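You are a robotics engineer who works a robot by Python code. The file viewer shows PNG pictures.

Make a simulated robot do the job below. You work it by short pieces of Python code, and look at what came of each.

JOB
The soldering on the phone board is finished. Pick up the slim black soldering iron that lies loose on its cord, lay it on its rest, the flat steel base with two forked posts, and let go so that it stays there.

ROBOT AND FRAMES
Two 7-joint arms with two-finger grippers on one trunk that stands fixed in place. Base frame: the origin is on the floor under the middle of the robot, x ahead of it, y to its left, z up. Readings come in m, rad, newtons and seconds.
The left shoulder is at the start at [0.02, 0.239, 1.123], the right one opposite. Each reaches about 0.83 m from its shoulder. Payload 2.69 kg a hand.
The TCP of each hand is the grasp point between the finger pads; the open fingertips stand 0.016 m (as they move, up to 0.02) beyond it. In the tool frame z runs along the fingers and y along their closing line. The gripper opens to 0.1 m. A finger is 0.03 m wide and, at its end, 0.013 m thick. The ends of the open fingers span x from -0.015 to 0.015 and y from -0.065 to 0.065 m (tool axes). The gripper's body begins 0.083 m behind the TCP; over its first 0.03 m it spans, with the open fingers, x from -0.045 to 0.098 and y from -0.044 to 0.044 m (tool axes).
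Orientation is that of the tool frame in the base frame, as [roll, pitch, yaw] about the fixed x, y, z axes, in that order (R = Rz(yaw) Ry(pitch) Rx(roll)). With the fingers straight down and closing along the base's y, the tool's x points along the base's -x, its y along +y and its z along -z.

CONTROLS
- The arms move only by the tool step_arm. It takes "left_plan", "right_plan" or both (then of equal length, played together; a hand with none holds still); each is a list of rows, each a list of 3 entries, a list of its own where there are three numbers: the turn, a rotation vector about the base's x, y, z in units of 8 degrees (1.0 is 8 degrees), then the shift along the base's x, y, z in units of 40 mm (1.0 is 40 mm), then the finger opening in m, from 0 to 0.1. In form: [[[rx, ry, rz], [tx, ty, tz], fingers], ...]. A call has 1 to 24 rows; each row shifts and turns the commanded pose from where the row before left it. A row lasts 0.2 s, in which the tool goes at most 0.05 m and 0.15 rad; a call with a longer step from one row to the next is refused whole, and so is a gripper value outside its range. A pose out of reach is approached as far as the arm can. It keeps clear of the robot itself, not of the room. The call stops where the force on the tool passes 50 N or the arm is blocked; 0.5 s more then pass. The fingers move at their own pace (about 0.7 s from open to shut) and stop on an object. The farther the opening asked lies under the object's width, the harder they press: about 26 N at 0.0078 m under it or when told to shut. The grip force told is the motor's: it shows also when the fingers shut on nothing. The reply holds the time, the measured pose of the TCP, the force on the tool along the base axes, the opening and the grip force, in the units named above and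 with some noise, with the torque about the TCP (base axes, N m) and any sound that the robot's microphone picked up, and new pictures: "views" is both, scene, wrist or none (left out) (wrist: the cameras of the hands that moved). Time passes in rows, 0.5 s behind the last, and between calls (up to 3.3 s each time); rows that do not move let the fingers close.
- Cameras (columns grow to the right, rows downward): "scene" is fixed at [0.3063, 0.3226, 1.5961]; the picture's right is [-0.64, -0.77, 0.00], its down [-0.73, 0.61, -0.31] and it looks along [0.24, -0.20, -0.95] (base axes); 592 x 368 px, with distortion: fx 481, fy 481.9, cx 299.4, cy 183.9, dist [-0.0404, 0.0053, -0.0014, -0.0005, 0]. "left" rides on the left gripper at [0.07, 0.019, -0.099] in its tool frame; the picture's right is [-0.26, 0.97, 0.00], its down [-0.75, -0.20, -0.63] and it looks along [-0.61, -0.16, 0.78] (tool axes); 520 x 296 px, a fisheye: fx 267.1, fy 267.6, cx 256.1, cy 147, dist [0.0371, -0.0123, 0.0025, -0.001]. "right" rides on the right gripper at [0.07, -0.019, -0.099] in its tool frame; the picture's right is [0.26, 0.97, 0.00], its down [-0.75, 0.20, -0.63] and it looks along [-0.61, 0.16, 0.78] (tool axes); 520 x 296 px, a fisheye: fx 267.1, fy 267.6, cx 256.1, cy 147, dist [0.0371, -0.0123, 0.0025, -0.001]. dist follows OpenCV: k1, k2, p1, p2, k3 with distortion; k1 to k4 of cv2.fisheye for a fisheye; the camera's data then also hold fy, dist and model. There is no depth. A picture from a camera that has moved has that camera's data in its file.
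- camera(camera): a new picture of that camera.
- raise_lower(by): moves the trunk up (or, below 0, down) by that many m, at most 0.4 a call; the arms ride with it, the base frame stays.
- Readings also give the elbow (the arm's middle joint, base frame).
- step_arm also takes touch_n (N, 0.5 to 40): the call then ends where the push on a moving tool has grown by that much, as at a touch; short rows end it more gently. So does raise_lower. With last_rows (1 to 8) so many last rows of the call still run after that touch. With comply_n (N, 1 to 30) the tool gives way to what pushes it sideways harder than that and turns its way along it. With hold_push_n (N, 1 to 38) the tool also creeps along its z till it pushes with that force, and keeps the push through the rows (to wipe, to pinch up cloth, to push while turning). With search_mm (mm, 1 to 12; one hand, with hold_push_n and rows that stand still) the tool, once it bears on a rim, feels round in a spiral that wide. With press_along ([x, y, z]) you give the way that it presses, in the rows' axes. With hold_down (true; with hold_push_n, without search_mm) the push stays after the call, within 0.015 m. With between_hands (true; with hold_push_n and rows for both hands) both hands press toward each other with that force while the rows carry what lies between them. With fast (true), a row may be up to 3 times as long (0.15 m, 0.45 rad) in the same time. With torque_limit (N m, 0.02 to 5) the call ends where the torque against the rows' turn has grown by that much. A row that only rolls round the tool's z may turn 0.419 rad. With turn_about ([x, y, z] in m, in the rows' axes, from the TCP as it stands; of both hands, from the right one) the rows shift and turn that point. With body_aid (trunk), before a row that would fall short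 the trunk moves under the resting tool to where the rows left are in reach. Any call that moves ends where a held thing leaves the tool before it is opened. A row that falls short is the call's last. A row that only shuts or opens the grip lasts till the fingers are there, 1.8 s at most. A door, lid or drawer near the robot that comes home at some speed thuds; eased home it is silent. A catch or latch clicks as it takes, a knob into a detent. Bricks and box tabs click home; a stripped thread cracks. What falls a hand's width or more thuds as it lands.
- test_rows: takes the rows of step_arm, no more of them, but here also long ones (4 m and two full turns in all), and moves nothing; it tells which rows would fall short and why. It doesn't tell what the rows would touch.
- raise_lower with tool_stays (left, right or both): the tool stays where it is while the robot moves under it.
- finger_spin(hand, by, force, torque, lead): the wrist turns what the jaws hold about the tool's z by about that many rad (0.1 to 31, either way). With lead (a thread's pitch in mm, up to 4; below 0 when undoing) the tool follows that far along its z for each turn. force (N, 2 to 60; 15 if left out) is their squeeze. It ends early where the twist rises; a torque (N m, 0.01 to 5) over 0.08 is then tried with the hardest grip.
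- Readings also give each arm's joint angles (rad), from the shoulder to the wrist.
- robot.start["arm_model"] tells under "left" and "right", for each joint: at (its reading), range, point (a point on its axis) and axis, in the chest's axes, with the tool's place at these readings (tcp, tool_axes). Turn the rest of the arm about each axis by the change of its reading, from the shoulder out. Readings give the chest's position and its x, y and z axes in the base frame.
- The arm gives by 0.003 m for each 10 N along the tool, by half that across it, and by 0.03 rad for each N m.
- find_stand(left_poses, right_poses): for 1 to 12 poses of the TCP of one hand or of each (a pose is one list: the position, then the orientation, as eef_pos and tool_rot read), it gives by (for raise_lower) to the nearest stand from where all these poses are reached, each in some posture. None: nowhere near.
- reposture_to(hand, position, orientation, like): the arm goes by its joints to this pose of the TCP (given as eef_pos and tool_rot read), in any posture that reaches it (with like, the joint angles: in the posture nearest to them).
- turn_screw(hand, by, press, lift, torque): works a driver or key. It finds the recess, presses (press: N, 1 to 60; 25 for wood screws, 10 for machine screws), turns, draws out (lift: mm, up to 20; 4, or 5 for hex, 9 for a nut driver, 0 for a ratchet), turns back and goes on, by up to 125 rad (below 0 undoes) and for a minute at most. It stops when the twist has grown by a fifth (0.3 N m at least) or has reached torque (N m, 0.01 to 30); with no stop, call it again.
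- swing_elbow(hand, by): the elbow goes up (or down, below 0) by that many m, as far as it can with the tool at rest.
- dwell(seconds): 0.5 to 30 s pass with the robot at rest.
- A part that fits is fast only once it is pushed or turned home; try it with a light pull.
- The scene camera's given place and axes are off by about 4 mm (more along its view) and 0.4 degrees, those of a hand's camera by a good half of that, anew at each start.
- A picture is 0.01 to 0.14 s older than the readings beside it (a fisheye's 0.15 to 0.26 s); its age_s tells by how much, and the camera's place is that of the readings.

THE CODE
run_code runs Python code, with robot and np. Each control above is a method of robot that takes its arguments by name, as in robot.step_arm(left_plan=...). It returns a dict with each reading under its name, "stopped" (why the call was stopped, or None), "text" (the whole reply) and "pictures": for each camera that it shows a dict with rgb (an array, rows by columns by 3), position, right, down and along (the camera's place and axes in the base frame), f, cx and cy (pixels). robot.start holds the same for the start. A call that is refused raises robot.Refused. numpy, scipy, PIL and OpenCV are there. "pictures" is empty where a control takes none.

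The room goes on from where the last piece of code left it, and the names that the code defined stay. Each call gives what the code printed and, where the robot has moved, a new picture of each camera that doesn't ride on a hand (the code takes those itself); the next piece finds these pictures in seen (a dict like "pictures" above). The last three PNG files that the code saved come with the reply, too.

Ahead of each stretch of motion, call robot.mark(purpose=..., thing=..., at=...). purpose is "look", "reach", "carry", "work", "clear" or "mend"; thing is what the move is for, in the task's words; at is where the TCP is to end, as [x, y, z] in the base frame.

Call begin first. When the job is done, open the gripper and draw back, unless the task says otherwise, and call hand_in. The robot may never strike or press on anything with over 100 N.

Request:
begin()

```text
The code runs in /workdir/runs/start0.
time: 0.0
left_eef_pos: [0.3746, 0.3738, 1.0012]
left_tool_rot: [-3.137, -0.001, 3.142]
left_force: [0.2, 0.0, 0.8]
left_ft_torque: [0.02, -0.01, 0.02]
left_opening: 0.0999
left_finger_force: 0.1
left_joint angles: [2.833, 0.188, -0.325, 2.059, -0.098, -0.717, -0.295]
left_elbow: [0.1432, 0.3089, 1.4149]
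right_eef_pos: [0.4317, -0.0185, 1.0077]
right_tool_rot: [-3.141, -0.001, 3.14]
right_force: [-0.5, -0.2, 0.3]
right_ft_torque: [0.02, 0.04, -0.01]
right_opening: 0.0997
right_finger_force: 0.0
right_joint angles: [2.053, 0.267, 1.279, 1.681, 2.005, 1.379, -1.836]
right_elbow: [0.306, -0.2964, 1.2631]
trunk travel left (down, up): [-0.35, 0.34]
chest position: [0.0201, 0.0005, 1.1233]
chest axes: [[0.9999, -0.0001, -0.0173], [0.0001, 1.0, 0.0], [0.0173, 0.0, 0.9999]]
at 0 s; pictures: scene
```

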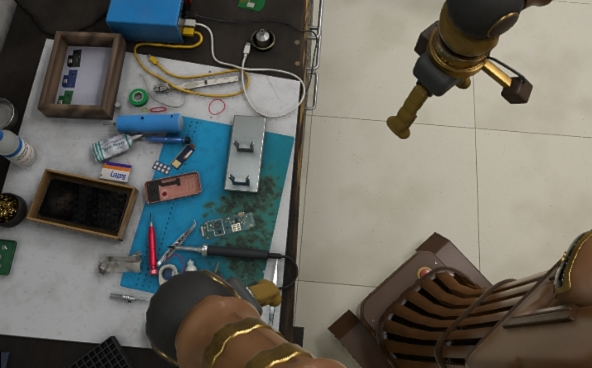

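```python
from PIL import Image
import cv2, json
print(robot.start.keys())
print(robot.start['arm_model'])
P={}
for c in ['scene','left','right']:
    r=robot.camera(camera=c)
    p=r['pictures'][c]; P[c]=p
    print(c,{k:v for k,v in p.items() if k!='rgb'})
def up(rgb,name,box=None,s=2):
    im=Image.fromarray(rgb)
    if box: im=im.crop(box)
    im.resize((int(im.width*s),int(im.height*s)),Image.BICUBIC).save(name)
up(P['scene']['rgb'],'s.png',(100,80,340,330),4.5)
up(P['left']['rgb'],'l.png',None,2.5)
up(P['right']['rgb'],'r.png',None,2.5)
```

```text
dict_keys(['stopped', 'text', 'time', 'left_eef_pos', 'left_tool_rot', 'left_force', 'left_ft_torque', 'left_opening', 'left_finger_force', 'left_joint angles', 'left_elbow', 'right_eef_pos', 'right_tool_rot', 'right_force', 'right_ft_torque', 'right_opening', 'right_finger_force', 'right_joint angles', 'right_elbow', 'trunk travel left (down, up)', 'chest position', 'chest axes', 'pictures', 'arm_model'])
{'left': {'at': [2.83354, 0.1885, -0.32515, 2.05914, -0.09739, -0.71768, -0.29479], 'range': [[-1.15192, 2.96706], [-0.40143, 2.56563], [-2.56563, 2.56563], [0.03491, 2.51327], [-2.86234, 2.86234], [-2.00713, 2.00713], [-3.00197, 3.00197]], 'point': [[0.0006, 0.1697, 0.0004], [0.0006, 0.2388, 0.0004], [0.0278, 0.2569, 0.0915], [0.1177, 0.3084, 0.2941], [0.1998, 0.3357, 0.2444], [0.3322, 0.374, 0.0963], [0.3341, 0.3739, 0.0413]], 'axis': [[0.0, -1.0, 0.0], [-0.958, 0.0, 0.2867], [-0.2816, -0.1873, -0.9411], [-0.3569, 0.9308, -0.0784], [-0.6544, -0.1893, 0.7321], [0.2904, -0.9568, 0.0123], [-0.0339, 0.0025, 0.9994]], 'slides': [False, False, False, False, False, False, False], 'tcp': [0.3391, 0.3735, -0.1086], 'tool_axes': [[-0.9994, -0.0001, -0.0339], [0.0, 1.0, -0.0025], [0.0339, -0.0025, -0.9994]]}, 'right': {'at': [2.05268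, 0.26634, 1.27863, 1.68162, 2.00608, 1.37881, -1.83574], 'range': [[-1.15192, 2.96706], [-0.40143, 2.56563], [-2.56563, 2.56563], [0.03491, 2.51327], [-2.86234, 2.86234], [-2.00713, 2.00713], [-3.00197, 3.00197]], 'point': [[0.0006, -0.1698, 0.0004], [0.0006, -0.2389, 0.0004], [0.0825, -0.2643, 0.0451], [0.2843, -0.2964, 0.1454], [0.3354, -0.2109, 0.1412], [0.3887, -0.0192, 0.1043], [0.3906, -0.0192, 0.0493]], 'axis': [[0.0, -1.0, 0.0], [0.4787, 0.0, -0.878], [0.847, -0.2632, 0.4618], [-0.3919, 0.2778, 0.8771], [0.2633, 0.9473, -0.1824], [-0.9646, 0.2617, -0.0332], [0.0342, -0.0006, -0.9994]], 'slides': [False, False, False, False, False, False, False], 'tcp': [0.3957, -0.0193, -0.1006], 'tool_axes': [[-0.9994, -0.0001, -0.0342], [-0.0001, 1.0, -0.0006], [0.0342, -0.0006, -0.9994]]}}
scene {'position': array([0.3063, 0.3226, 1.5961]), 'right': array([-0.6413, -0.7673,  0.    ]), 'down': array([-0.7286,  0.6091, -0.3132]), 'along': array([ 0.2403, -0.2009, -0.9497]), 'f': 481.0, 'cx': 299.4, 'cy': 183.9, 'fy': 481.9, 'dist': array([-0.0404,  0.0053, -0.0014, -0.0005,  0.    ]), 'model': 'radial', 'age_s': 0.069}
left {'position': array([0.3037, 0.3933, 1.0998]), 'right': array([ 0.2574,  0.9663, -0.0016]), 'down': array([ 0.7512, -0.199 ,  0.6294]), 'along': array([ 0.6079, -0.1632, -0.7771]), 'f': 267.1, 'cx': 256.1, 'cy': 147.0, 'fy': 267.6, 'dist': array([ 0.0371, -0.0123,  0.0025, -0.001 ]), 'model': 'fisheye', 'age_s': 0.23}
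right {'position': array([ 0.3604, -0.0398,  1.1066]), 'right': array([-2.575e-01,  9.663e-01,  4.000e-04]), 'down': array([0.7515, 0.1999, 0.6287]), 'along': array([ 0.6074,  0.1621, -0.7777]), 'f': 267.1, 'cx': 256.1, 'cy': 147.0, 'fy': 267.6, 'dist': array([ 0.0371, -0.0123,  0.0025, -0.001 ]), 'model': 'fisheye', 'age_s': 0.195}
at 0 s; pictures: s.png, l.png, r.png
```

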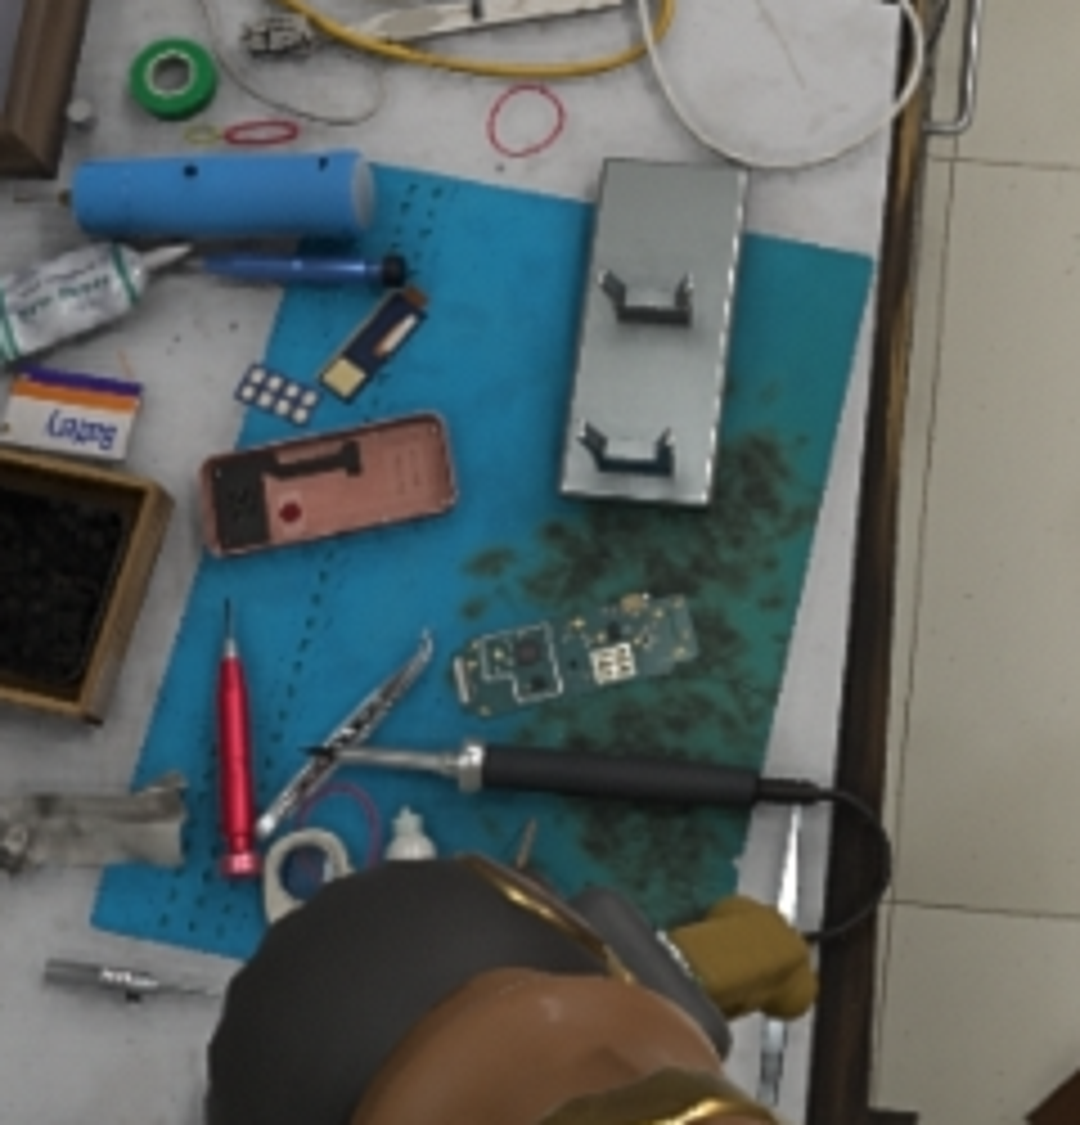

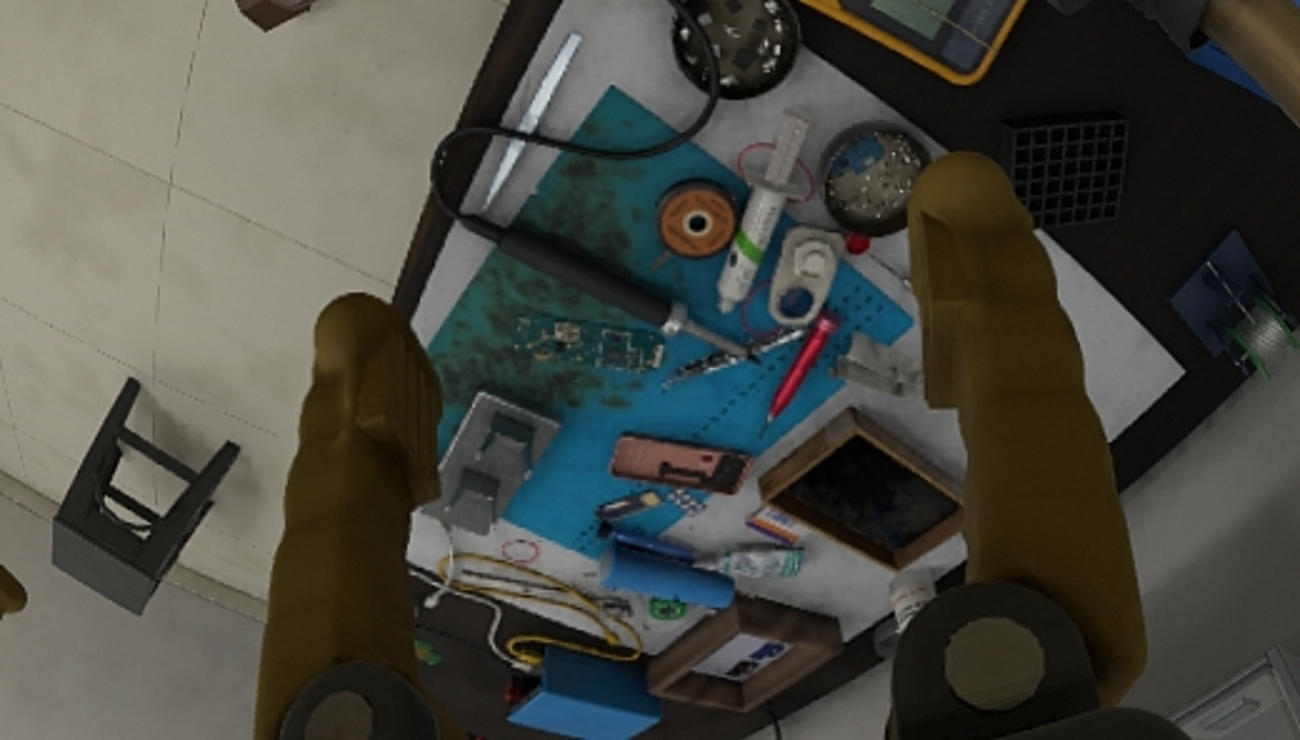

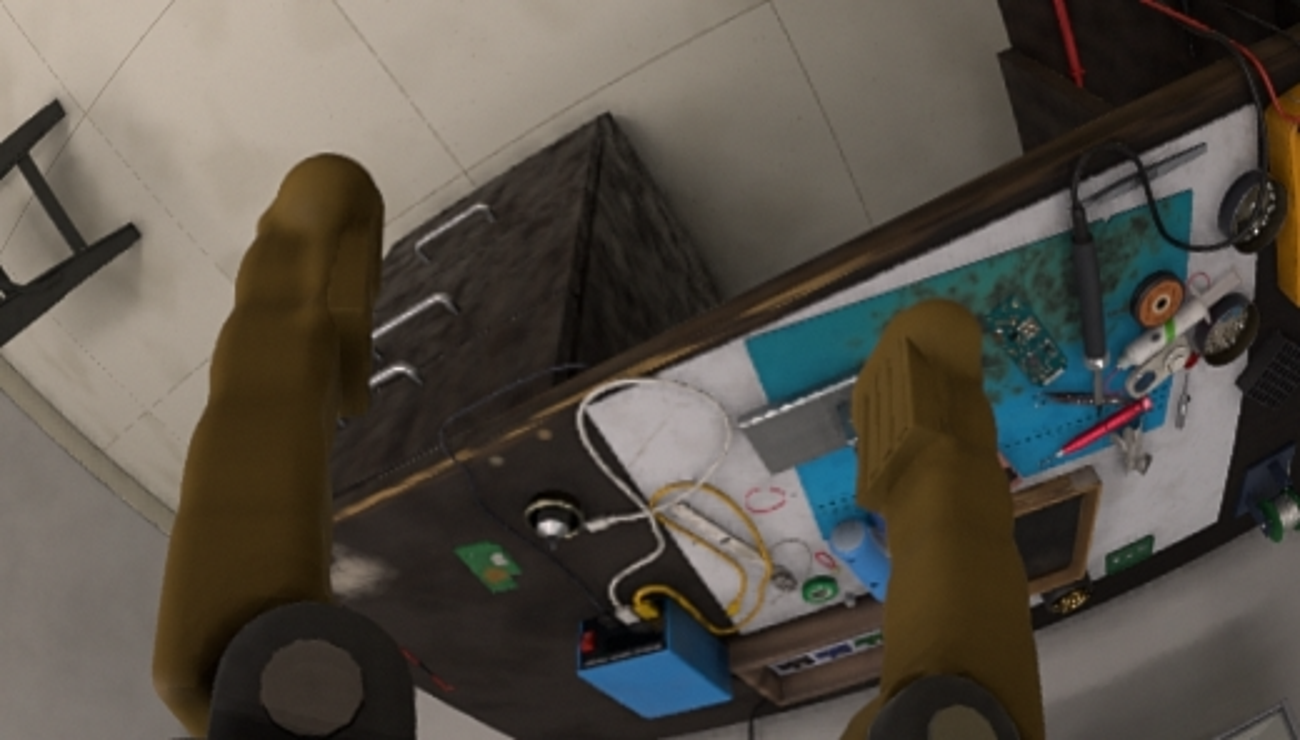

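```python
def ray(p,u,v):
    K=np.array([[p['f'],0,p['cx']],[0,p['fy'],p['cy']],[0,0,1.]])
    pt=np.array([[[u,v]]],float)
    if p['model']=='fisheye': x,y=cv2.fisheye.undistortPoints(pt,K,np.array(p['dist'],float)).ravel()
    else: x,y=cv2.undistortPoints(pt,K,np.array(p['dist'],float)).ravel()
    d=x*np.array(p['right'])+y*np.array(p['down'])+np.array(p['along'])
    return np.array(p['position']),d/np.linalg.norm(d)
def proj(p,X):
    X=np.atleast_2d(X)-np.array(p['position'])
    C=np.stack([X@p['right'],X@p['down'],X@p['along']],1)
    K=np.array([[p['f'],0,p['cx']],[0,p['fy'],p['cy']],[0,0,1.]])
    if p['model']=='fisheye': o,_=cv2.fisheye.projectPoints(C.reshape(-1,1,3),np.zeros(3),np.zeros(3),K,np.array(p['dist'],float))
    else: o,_=cv2.projectPoints(C,np.zeros(3),np.zeros(3),K,np.array(p['dist'],float))
    return o.reshape(-1,2)
def tri(obs):
    A=np.zeros((3,3));b=np.zeros(3);R=[]
    for p,u,v in obs:
        o,d=ray(p,u,v);M=np.eye(3)-np.outer(d,d);A+=M;b+=M@o;R.append((o,M))
    X=np.linalg.solve(A,b)
    return X,[round(float(np.linalg.norm(M@(X-o))),4) for o,M in R]
def onz(p,u,v,z):
    o,d=ray(p,u,v);return o+d*(z-o[2])/d[2]
from PIL import ImageDraw
def zoom(p,name,box,s,pts=None,grid=10,gamma=1.0,lines=None):
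    rgb=p['rgb']
    if gamma!=1: rgb=(255*(rgb/255.)**gamma).astype(np.uint8)
    im=Image.fromarray(rgb).crop(box);im=im.resize((int(im.width*s),int(im.height*s)),Image.BICUBIC)
    d=ImageDraw.Draw(im)
    f=lambda u,v:((u-box[0]+.5)*s,(v-box[1]+.5)*s)
    for u in range(-(-box[0]//grid)*grid,box[2],grid):
        x,_=f(u,0);d.line([x,0,x,6],fill='yellow');d.text((x-8,7),str(u),fill='yellow')
    for v in range(-(-box[1]//grid)*grid,box[3],grid):
        _,y=f(0,v);d.line([0,y,6,y],fill='yellow');d.text((8,y-5),str(v),fill='yellow')
    if pts is not None:
        for u,v in proj(p,pts):
            x,y=f(u,v);d.ellipse([x-2.5,y-2.5,x+2.5,y+2.5],outline='red')
    if lines is not None:
        for L in lines:
            q=[f(u,v) for u,v in proj(p,np.array(L))];d.line(q,fill='red')
    im.save(name)
# more frames to average the grain
def avg(c,n=6):
    ps=[robot.camera(camera=c)['pictures'][c] for _ in range(n)]
    p=dict(ps[-1]);p['rgb']=np.mean([q['rgb'].astype(float) for q in ps],0).round().astype(np.uint8);return p
P={c:avg(c) for c in ['scene','left','right']}
zoom(P['scene'],'s.png',(150,100,310,290),6.5,gamma=.8)
zoom(P['left'],'l.png',(155,40,345,230),6.5,gamma=.7)
zoom(P['right'],'r.png',(280,40,490,210),6,gamma=.7)
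```

```text
at 0 s; pictures: s.png, l.png, r.png
```

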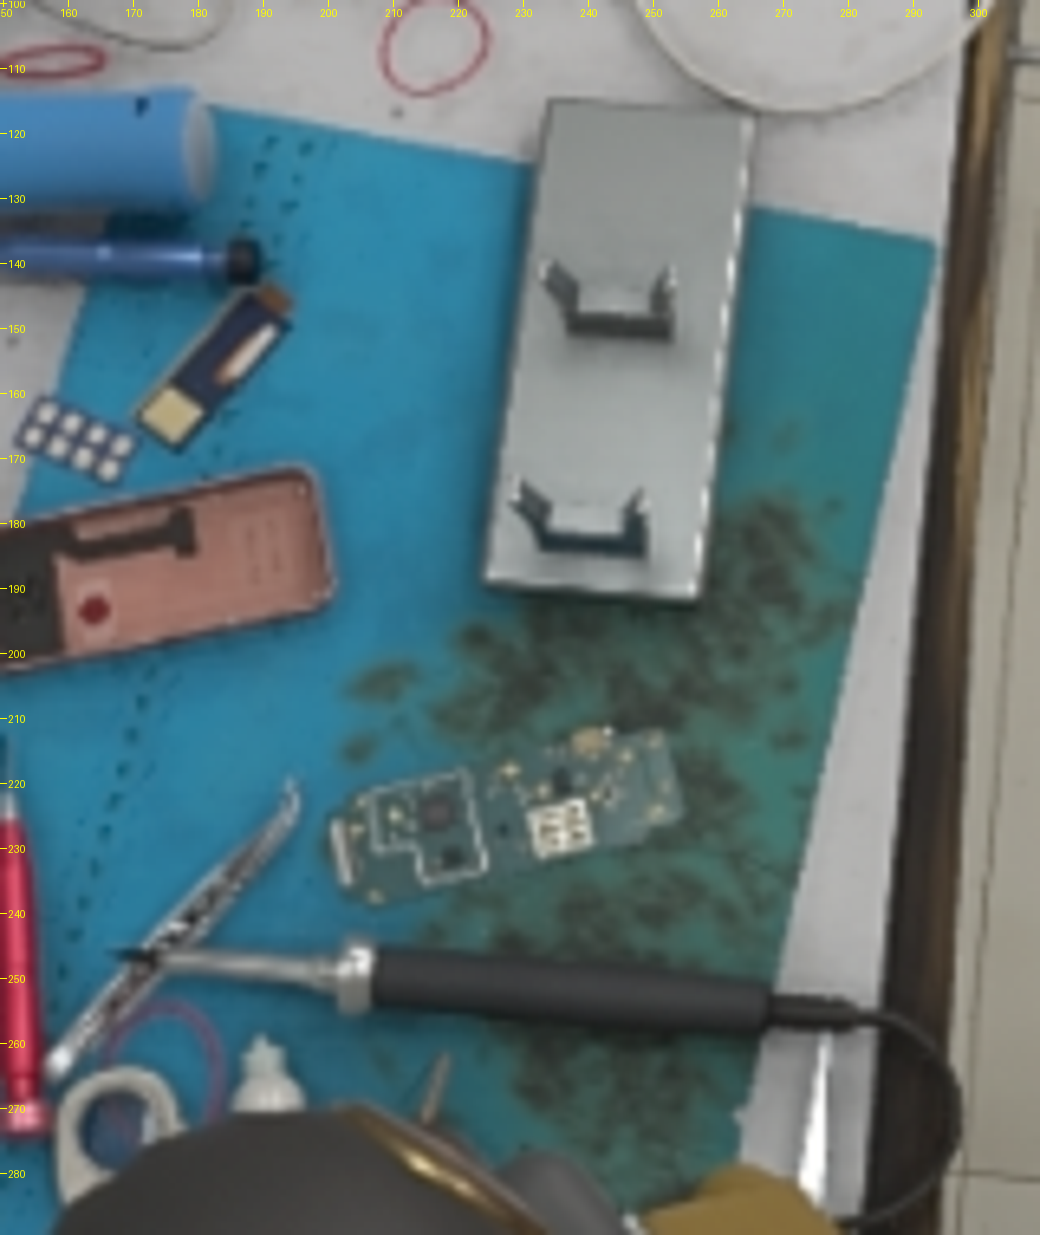

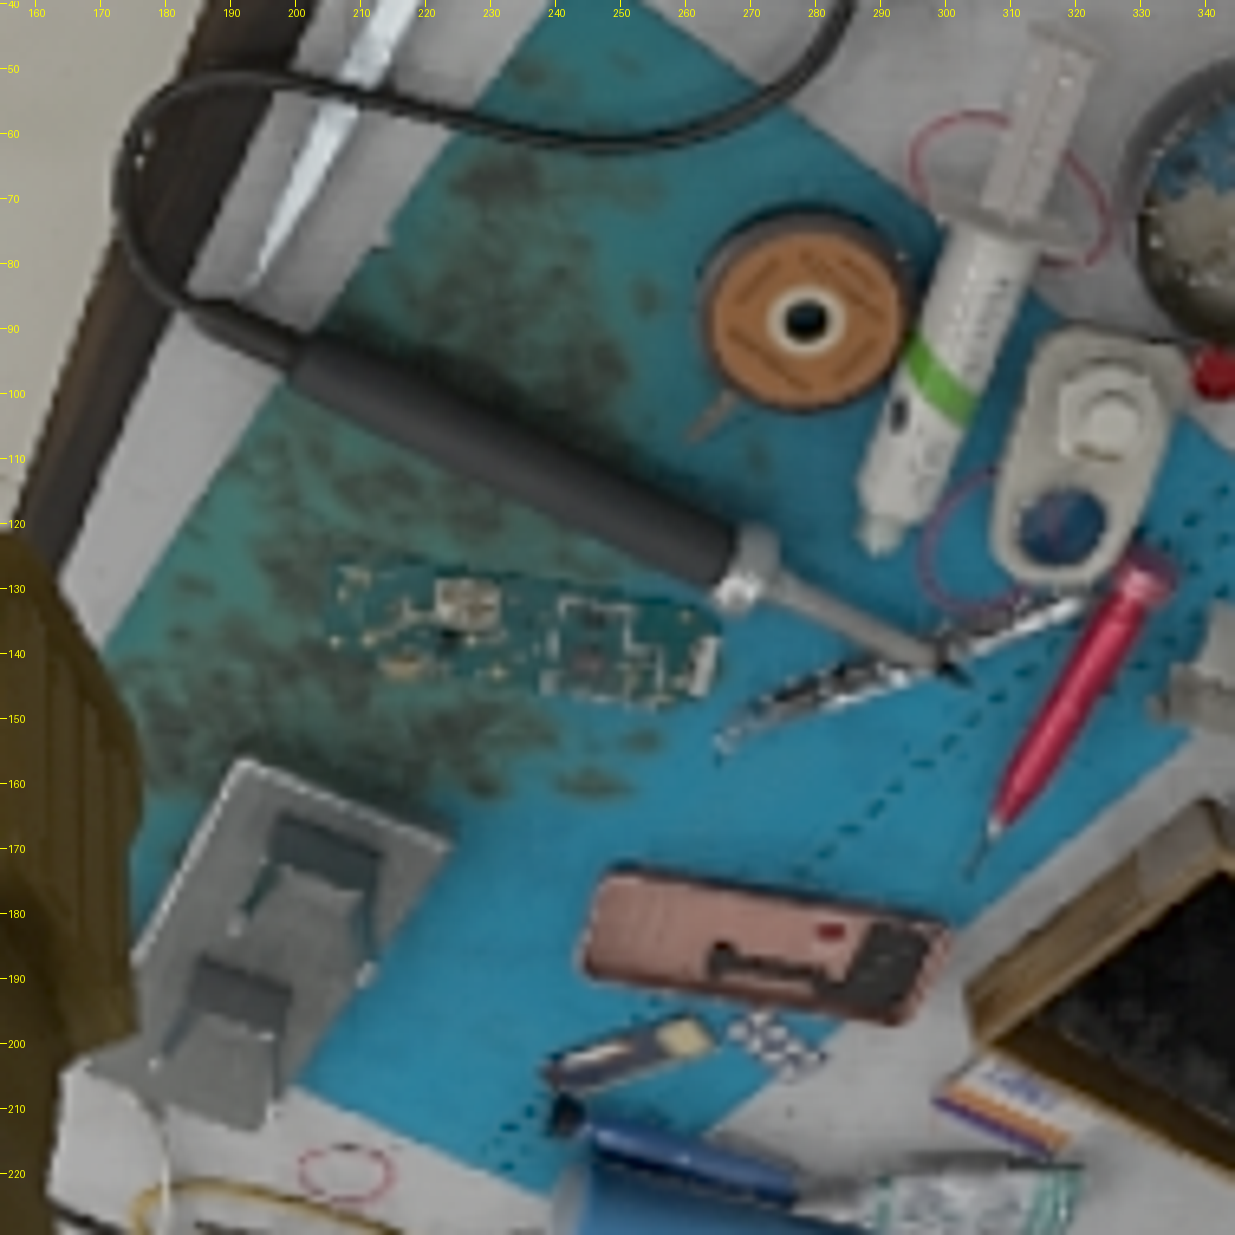

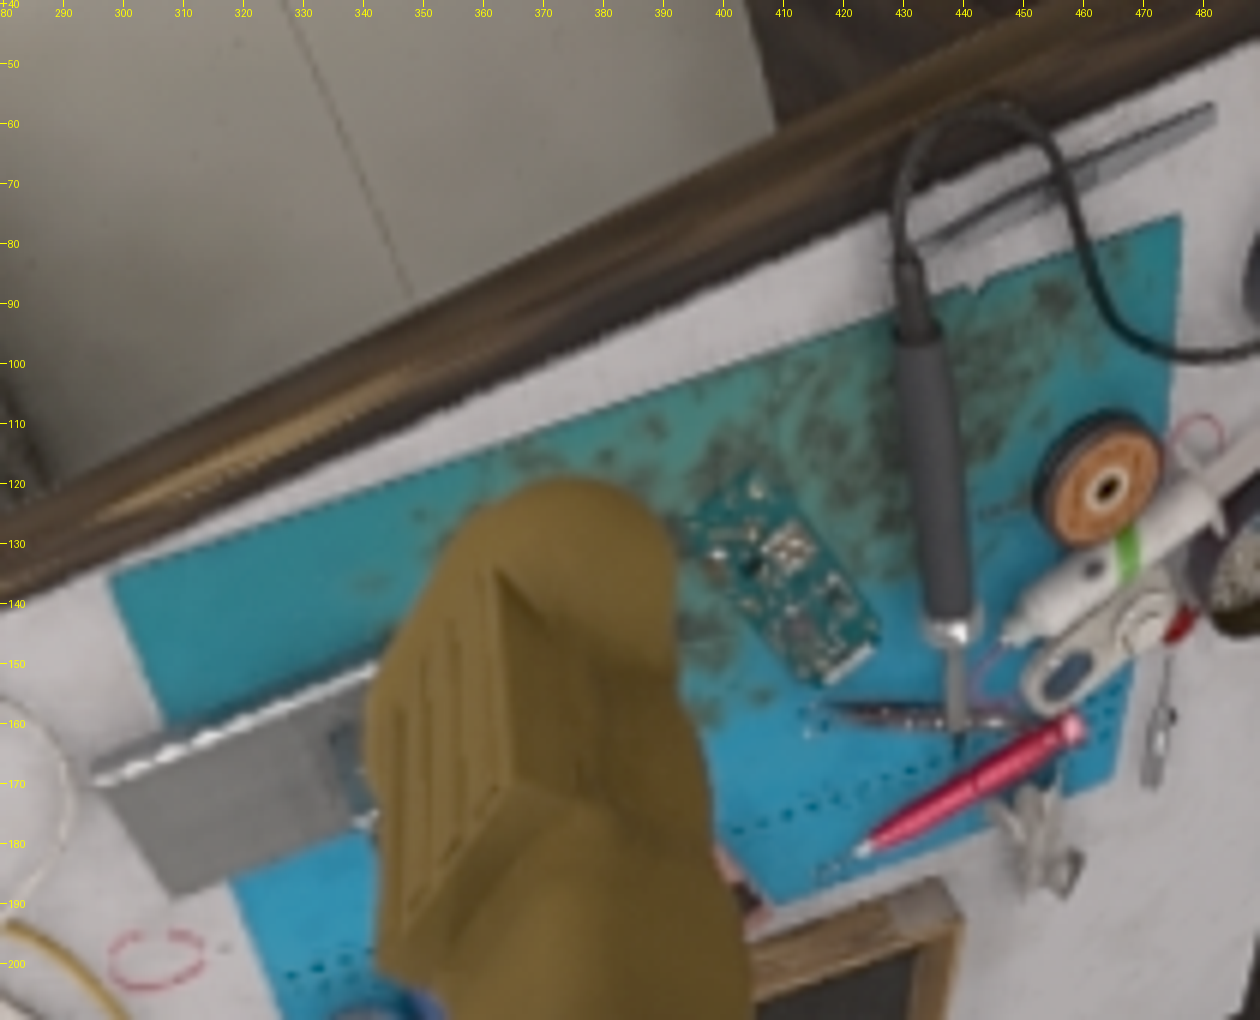

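```python
np.set_printoptions(precision=4,suppress=True)
S,L,Rr=P['scene'],P['left'],P['right']
def z2(box,s): return lambda x,y:(x/s+box[0]-.5,y/s+box[1]-.5)
fs=z2((150,100),6.5);fl=z2((155,40),6.5);fr=z2((280,40),6)
pts={
'tip':[(S,*fs(114,953)),(L,*fl(974,686)),(Rr,*fr(960,760))],
'collar':[(S,*fs(355,976)),(L,*fl(748,568)),(Rr,*fr(953,625))],
'hend':[(S,*fs(768,1008)),(L,*fl(298,358)),(Rr,*fr(918,335))],
'relief':[(S,*fs(858,1017)),(L,*fl(195,310)),(Rr,*fr(906,260))],
'matnotch':[(S,*fs(742,1114)),(L,*fl(381,240)),(Rr,*fr(974,292))],
'matcorner':[(S,*fs(936,242)),(Rr,*fr(108,577))],
'chip':[(S,*fs(560,828)),(L,*fl(467,603)),(Rr,*fr(789,545))],
'b_nearL':[(S,*fs(484,583)),(L,*fl(452,848))],
'b_nearR':[(S,*fs(697,597)),(L,*fl(242,762))],
'b_farL':[(S,*fs(548,100)),(L,*fl(258,1130)),(Rr,*fr(175,898))],
'b_farR':[(S,*fs(755,108)),(L,*fl(62,1070)),(Rr,*fr(93,778))],
'p1_L':[(S,*fs(519,487)),(L,*fl(366,975))],
'p1_R':[(S,*fs(643,492)),(L,*fl(236,925))],
'p2_L':[(S,*fs(547,265)),(L,*fl(271,1110))],
'p2_R':[(S,*fs(671,272)),(L,*fl(155,1065))],
'p1_baseL':[(S,*fs(541,550)),(L,*fl(381,852))],
'p1_baseR':[(S,*fs(645,557)),(L,*fl(284,813))],
'p2_baseL':[(S,*fs(568,335)),(L,*fl(291,990))],
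'p2_baseR':[(S,*fs(672,341)),(L,*fl(202,955))],
'ring':[(S,*fs(435,45)),(L,*fl(346,1175)),(Rr,*fr(157,958))],
}
X={}
for k,o in pts.items():
    X[k],e=tri(o);print(k,X[k],e)
```

```text
tip [0.5734 0.3984 0.7747] [0.0013, 0.0009, 0.0008]
collar [0.5271 0.3529 0.7738] [0.0019, 0.0011, 0.0011]
hend [0.4491 0.2734 0.7732] [0.0025, 0.0006, 0.0023]
relief [0.432  0.2563 0.7731] [0.0024, 0.0004, 0.0024]
matnotch [0.4339 0.2959 0.7599] [0.0025, 0.001, 0.0017]
matcorner [0.5974 0.0934 0.7535] [0.0019, 0.0019]
chip [0.5263 0.285  0.7623] [0.002, 0.0008, 0.0027]
b_nearL [0.5938 0.259  0.7732] [0.0, 0.0]
b_nearR [0.5531 0.2159 0.7717] [0.0002, 0.0002]
b_farL [0.7003 0.1544 0.7688] [0.0012, 0.001, 0.0016]
b_farR [0.6557 0.1088 0.7723] [0.0039, 0.0028, 0.0028]
p1_L [0.5958 0.2387 0.8117] [0.0002, 0.0002]
p1_R [0.5735 0.2133 0.8099] [0.0007, 0.0007]
p2_L [0.6405 0.1936 0.8135] [0.0007, 0.0007]
p2_R [0.6178 0.1686 0.8115] [0.0009, 0.0009]
p1_baseL [0.5909 0.2405 0.7731] [0.0006, 0.0006]
p1_baseR [0.5713 0.2201 0.7728] [0.0, 0.0]
p2_baseL [0.6365 0.1953 0.7734] [0.0011, 0.0011]
p2_baseR [0.6172 0.1743 0.7722] [0.0001, 0.0001]
ring [0.7416 0.1668 0.7585] [0.0012, 0.0017, 0.0022]
at 0 s; pictures: none, as the robot has not moved
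```

```python
zoom(P['scene'],'s.png',(220,130,270,195),18,gamma=.9,grid=5)
zoom(P['left'],'l.png',(160,0,420,130),5,gamma=.55)
zoom(P['right'],'r.png',(390,0,520,150),8,gamma=.5)
```

```text
at 0 s; pictures: s.png, l.png, r.png
```

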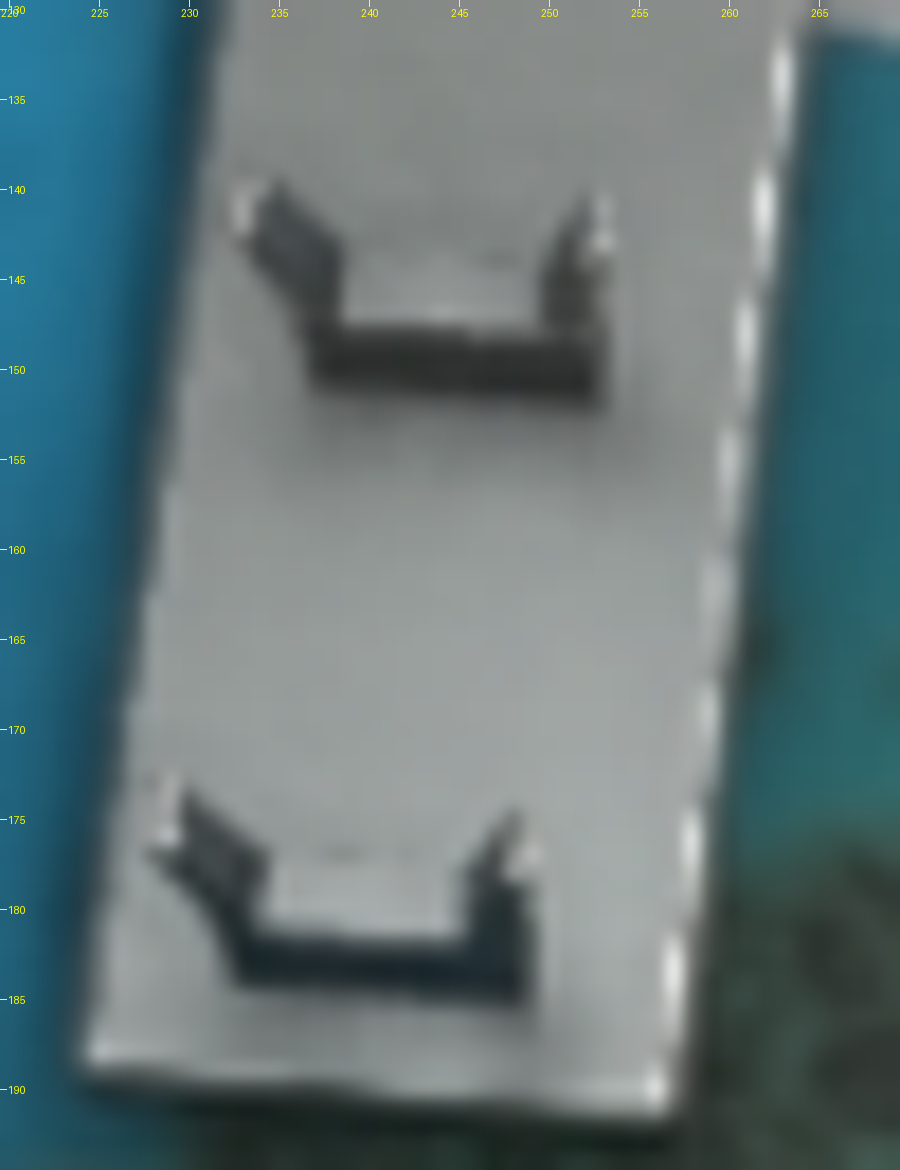

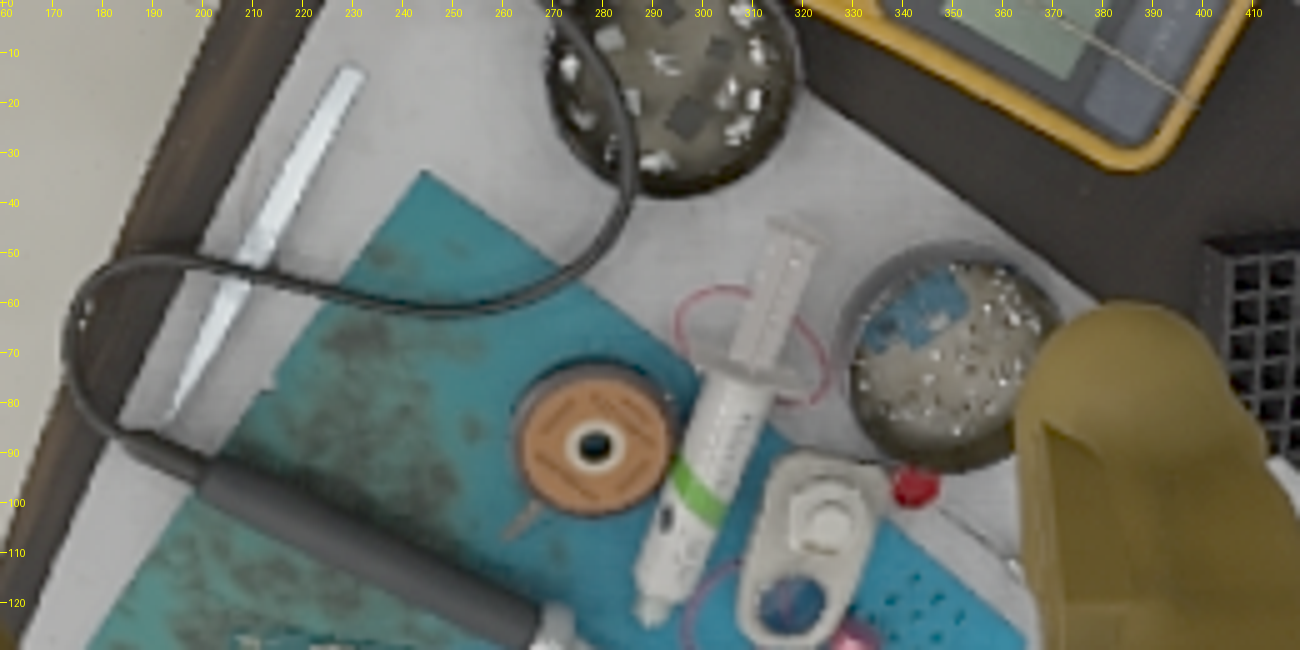

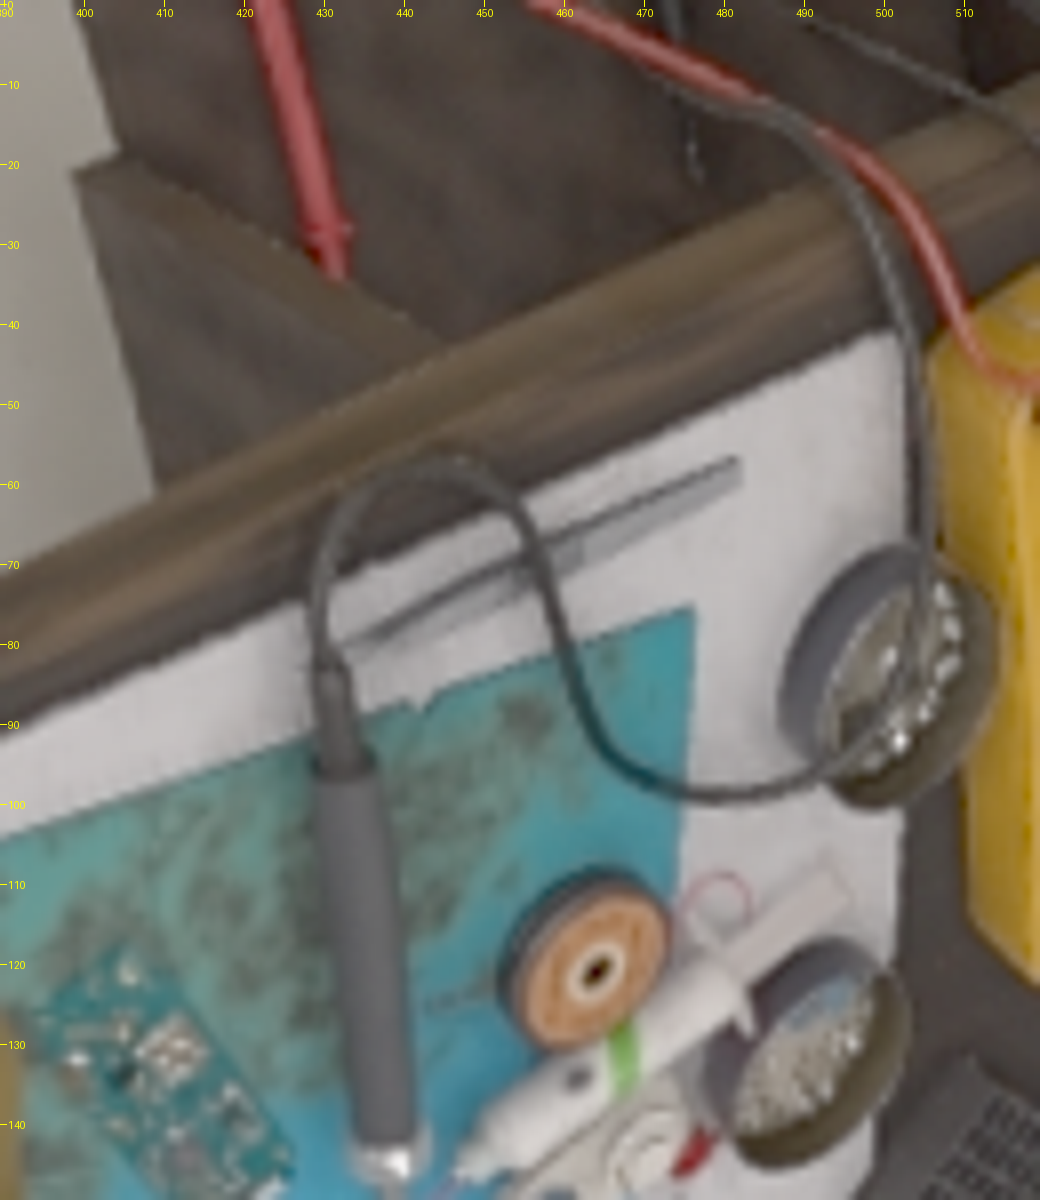

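```python
fr2=z2((390,0),8); fl2=z2((160,0),5); fs2=z2((220,130),18)
cr=[(328,660),(320,580),(350,505),(400,470),(450,467),(510,500),(550,580),(575,680),(610,750),(680,790),(760,795),(840,765),(900,700),(925,600),(918,450),(900,310),(860,200),(800,130),(740,105),(670,80)]
cl=[(120,437),(80,400),(68,350),(85,290),(130,262),(200,264),(300,290),(400,310),(480,308),(560,280),(615,220),(630,150),(605,80),(565,20)]
from scipy.interpolate import splprep,splev
tck,_=splprep(np.array(cr).T,s=0);dense=np.array(splev(np.linspace(0,1,400),tck)).T
for q in cl:
    res=[]
    for i,w in enumerate(dense):
        x,e=tri([(L,*fl2(*q)),(Rr,*fr2(*w))]);res.append((e[0],i,x))
    res=[r for r in res if .755<r[2][2]<.85]
    if res: print(q,min(res,key=lambda r:r[0]))
C=np.array([onz(Rr,*fr2(*q),.78) for q in cr]);print(C,np.cumsum(np.linalg.norm(np.diff(C,axis=0),axis=1)))
# seats
print('seat1 front edge',tri([(S,*fs2(350,938)),(L,*fl(322,880))]))
print('seat2 front edge',tri([(S,*fs2(440,330)),(L,*fl(238,1008))]))
for k,(a,b) in {'s1 front':(350,938),'s1 back':(358,852),'s2 front':(440,330),'s2 back':(448,255)}.items(): print(k,onz(S,*fs2(a,b),.793))
zoom(L,'l.png',(165,150,230,220),16,gamma=.7,grid=5)
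from scipy.spatial.transform import Rotation as Rot
def pose(r,h='left'): return np.array(r[h+'_eef_pos']),Rot.from_euler('xyz',r[h+'_tool_rot']).as_matrix()
p0,R0=pose(robot.start)
T=[p0+R0@np.array([x,y,z]) for y in(-.05,.05) for x in(-.015,0,.015) for z in(-.016,0,.016)]
zoom(L,'r.png',(100,40,460,296),3.3,pts=T,gamma=.6,grid=20)
print(robot.find_stand(left_poses=[[.49,.315,.783,np.pi,0,np.radians(180+45.5)],[.605,.205,.81,np.pi,0,np.radians(135)]]))
```

```text
(120, 437) (0.0, 147, array([0.4093, 0.2791, 0.8291]))
(80, 400) (0.0001, 15, array([0.4183, 0.2478, 0.7703]))
(68, 350) (0.0, 32, array([0.4052, 0.2481, 0.7644]))
(85, 290) (0.0, 87, array([0.3842, 0.2691, 0.7883]))
(130, 262) (0.0001, 84, array([0.3841, 0.2784, 0.7756]))
(200, 264) (0.0, 98, array([0.3911, 0.2947, 0.7727]))
(300, 290) (0.0, 121, array([0.406 , 0.3167, 0.7708]))
(400, 310) (0.0, 143, array([0.4183, 0.3401, 0.7713]))
(480, 308) (0.0013, 159, array([0.4207, 0.3603, 0.7742]))
(560, 280) (0.0017, 159, array([0.4242, 0.3812, 0.757 ]))
(615, 220) (0.0001, 186, array([0.4083, 0.399 , 0.7722]))
(630, 150) (0.0001, 208, array([0.3888, 0.4062, 0.7812]))
(605, 80) (0.0001, 227, array([0.3699, 0.4041, 0.7849]))
(565, 20) (0.0001, 244, array([0.3544, 0.3985, 0.7831]))
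[[0.427  0.2493 0.78  ]
 [0.4136 0.2377 0.78  ]
 [0.3983 0.2355 0.78  ]
 [0.388  0.2422 0.78  ]
 [0.3829 0.2528 0.78  ]
 [0.3827 0.2705 0.78  ]
 [0.3925 0.2906 0.78  ]
 [0.4079 0.3115 0.78  ]
 [0.4173 0.3321 0.78  ]
 [0.4176 0.3591 0.78  ]
 [0.4095 0.3846 0.78  ]
 [0.3938 0.4045 0.78  ]
 [0.3734 0.4113 0.78  ]
 [0.3513 0.4001 0.78  ]
 [0.3257 0.3716 0.78  ]
 [0.3044 0.345  0.78  ]
 [0.2919 0.3193 0.78  ]
 [0.2888 0.2954 0.78  ]
 [0.2927 0.2781 0.78  ]
 [0.2974 0.2593 0.78  ]] [0.0176 0.0331 0.0454 0.0571 0.0748 0.0971 0.1231 0.1457 0.1728 0.1995
 0.2248 0.2463 0.2711 0.3094 0.3435 0.3721 0.3962 0.4139 0.4332]
seat1 front edge (array([0.5812, 0.2307, 0.7909]), [0.0009, 0.0009])
seat2 front edge (array([0.629 , 0.1835, 0.7842]), [0.0008, 0.0008])
s1 front [0.581  0.2317 0.793 ]
s1 back [0.5876 0.2257 0.793 ]
s2 front [0.6261 0.1856 0.793 ]
s2 back [0.632 0.18  0.793]
{'stopped': None, 'text': 'by: -0.1', 'by': -0.1, 'pictures': {}}
at 0 s; pictures: scene, l.png, r.png
```

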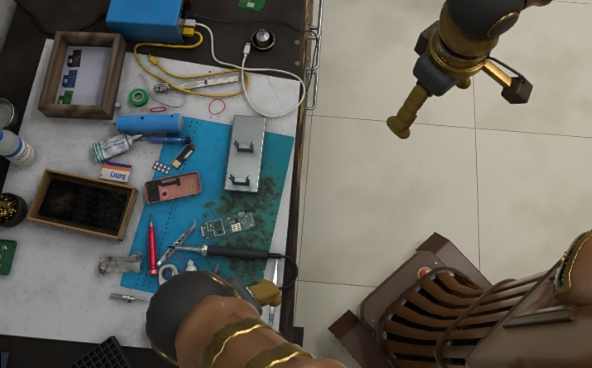

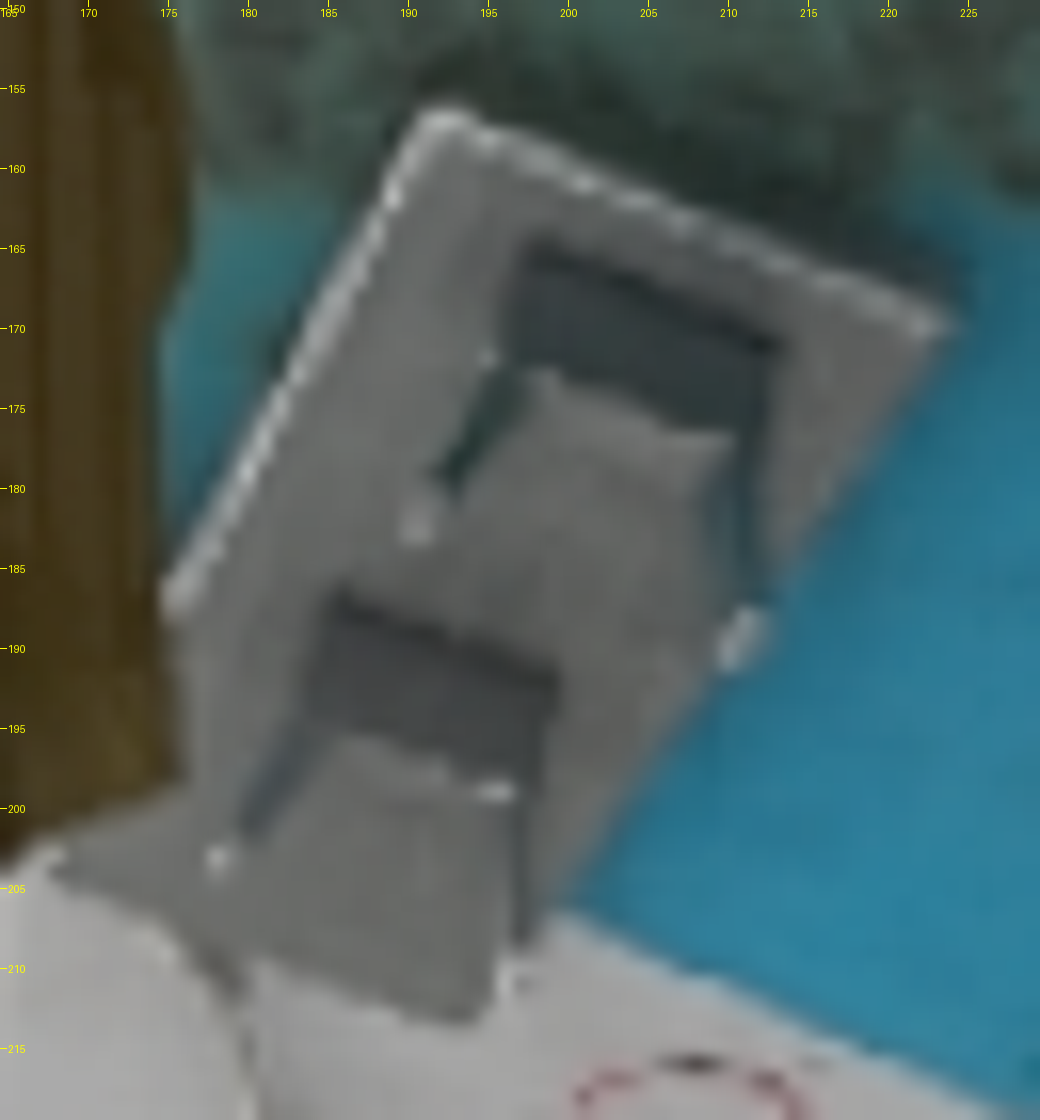

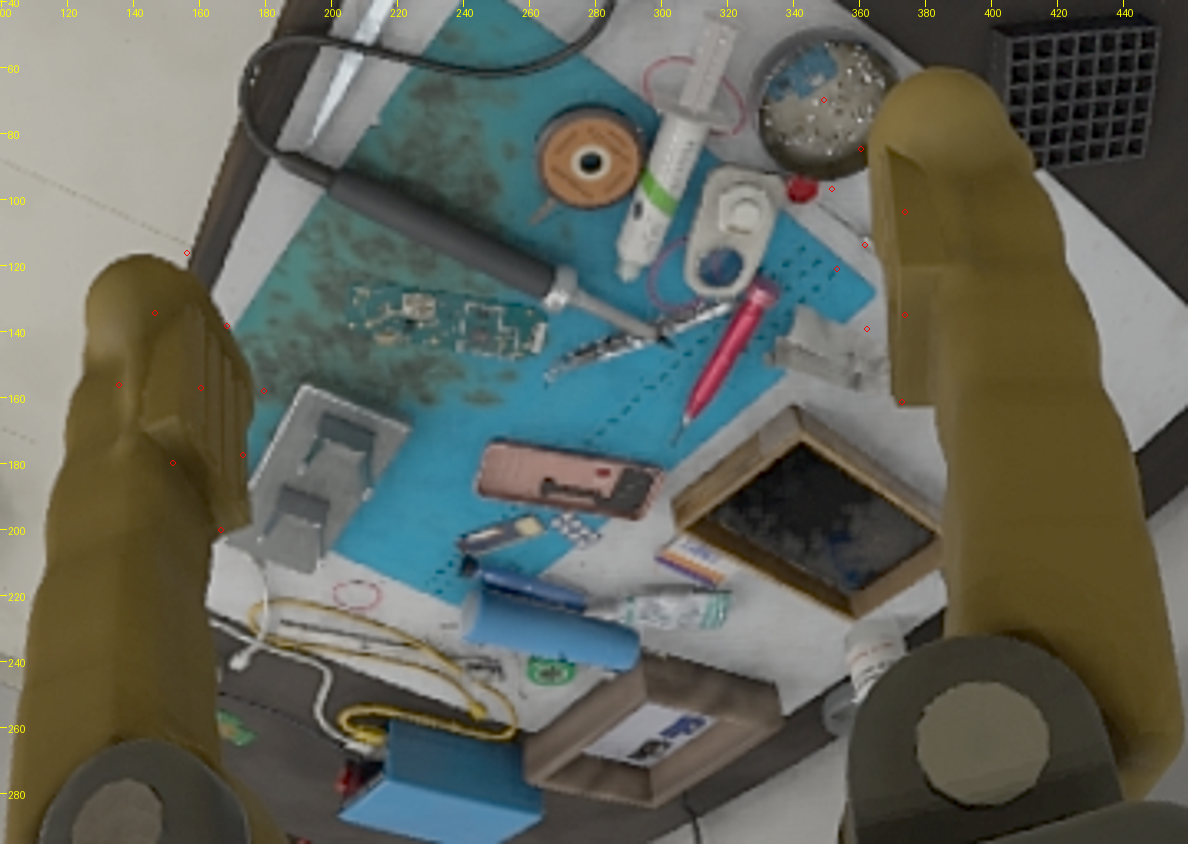

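```python
def Rdown(deg): return Rot.from_euler('xyz',[np.pi,0,np.radians(180+deg)]).as_matrix()
def row(dp,rv,f): return [list(map(float,np.array(rv)/np.radians(8))),list(map(float,np.array(dp)/.04)),float(f)]
def seg(pa,Ra,pb,Rb,f): return row(pb-pa,Rot.from_matrix(Rb@Ra.T).as_rotvec(),f)
u=np.array([.700,.714,0]);u/=np.linalg.norm(u)
G=X['hend']+u*.060;G[2]=.784
D=np.array([.607,.2055,.81])
W=[(p0,R0),(G+[0,0,.08],Rdown(45.5)),(G,Rdown(45.5)),(G+[0,0,.07],Rdown(45.5)),((G+D)/2+[0,0,.07],Rdown(0)),(D+[0,0,.05],Rdown(-45)),(D,Rdown(-45)),(D+[-.03,.03,.13],Rdown(-45))]
rows=[seg(*W[i],*W[i+1],.036) for i in range(len(W)-1)]
print(G);print(robot.test_rows(left_plan=rows)['text'])
```

```text
[0.4911 0.3162 0.784 ]
every row is in reach
at 0 s; pictures: scene
```

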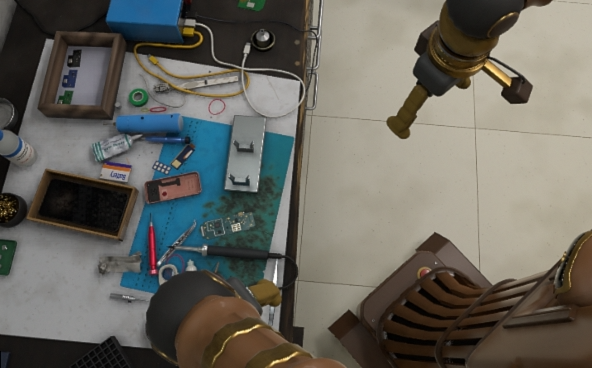

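```python
from scipy.spatial.transform import Slerp
def bez(cp,t):
    c=[np.array(x,float) for x in cp]
    while len(c)>1: c=[(1-t)*a+t*b for a,b in zip(c[:-1],c[1:])]
    return c[0]
def path(cp,Ra,Rb,fa,fb,n,r0=0,r1=1):
    sl=Slerp([0,1],Rot.from_matrix([Ra,Rb]))
    ts=np.linspace(0,1,n+1); e=.5*ts+.5*(3*ts**2-2*ts**3)
    W=[(bez(cp,t),sl(float(np.clip((t-r0)/(r1-r0),0,1))).as_matrix()) for t in e]
    return [seg(*W[i],*W[i+1],fa+(fb-fa)*min(1,(i+1)/max(1,n-2))) for i in range(n)]
def chk(rows): return max(np.linalg.norm(r[1])*.04 for r in rows),max(np.linalg.norm(r[0])*np.radians(8) for r in rows)
pre=G+[0,0,.061]
rows=path([p0,[pre[0],pre[1],.95],pre],R0,Rdown(45.5),.1,.036,9)
print(chk(rows))
robot.mark(purpose='reach',thing='soldering iron',at=list(map(float,G)))
r=robot.step_arm(left_plan=rows)
print(r['text'])
L2=avg('left')
print(L2['position'])
zoom(L2,'l.png',(0,0,520,296),2.5,gamma=.7,grid=20,pts=[X[k] for k in X])
zoom(L2,'l2.png',(170,0,370,220),5.5,gamma=.7,grid=10,pts=[X[k] for k in X])
```

```text
(np.float64(0.029271860852708078), np.float64(0.10996785033802767))
time: 3.1
left_eef_pos: [0.4899, 0.3161, 0.8451]
left_tool_rot: [3.138, 0.003, -2.348]
left_force: [0.2, 1.0, 0.5]
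left_ft_torque: [0.0, 0.02, 0.01]
left_opening: 0.0354
left_finger_force: 0.1
left_joint angles: [2.208, 0.009, -0.225, 1.663, 0.323, -0.564, 0.379]
left_elbow: [0.2932, 0.2492, 1.2919]
right_eef_pos: [0.4313, -0.0204, 1.007]
right_tool_rot: [-3.14, -0.002, 3.14]
right_force: [-0.6, 0.3, 0.0]
right_ft_torque: [0.0, 0.02, 0.01]
right_opening: 0.0997
right_finger_force: 0.1
right_joint angles: [2.053, 0.269, 1.278, 1.684, 2.005, 1.379, -1.836]
right_elbow: [0.3055, -0.2973, 1.2652]
left joints allow a turn about the tool's z of: [4.363, -2.443]
trunk travel left (down, up): [-0.35, 0.34]
chest position: [0.0202, 0.0006, 1.1233]
chest axes: [[0.9999, -0.0001, -0.0173], [0.0001, 1.0, -0.0001], [0.0173, 0.0, 0.9999]]
[0.4265 0.2791 0.9426]
at 3 s; pictures: scene, l.png, l2.png
```

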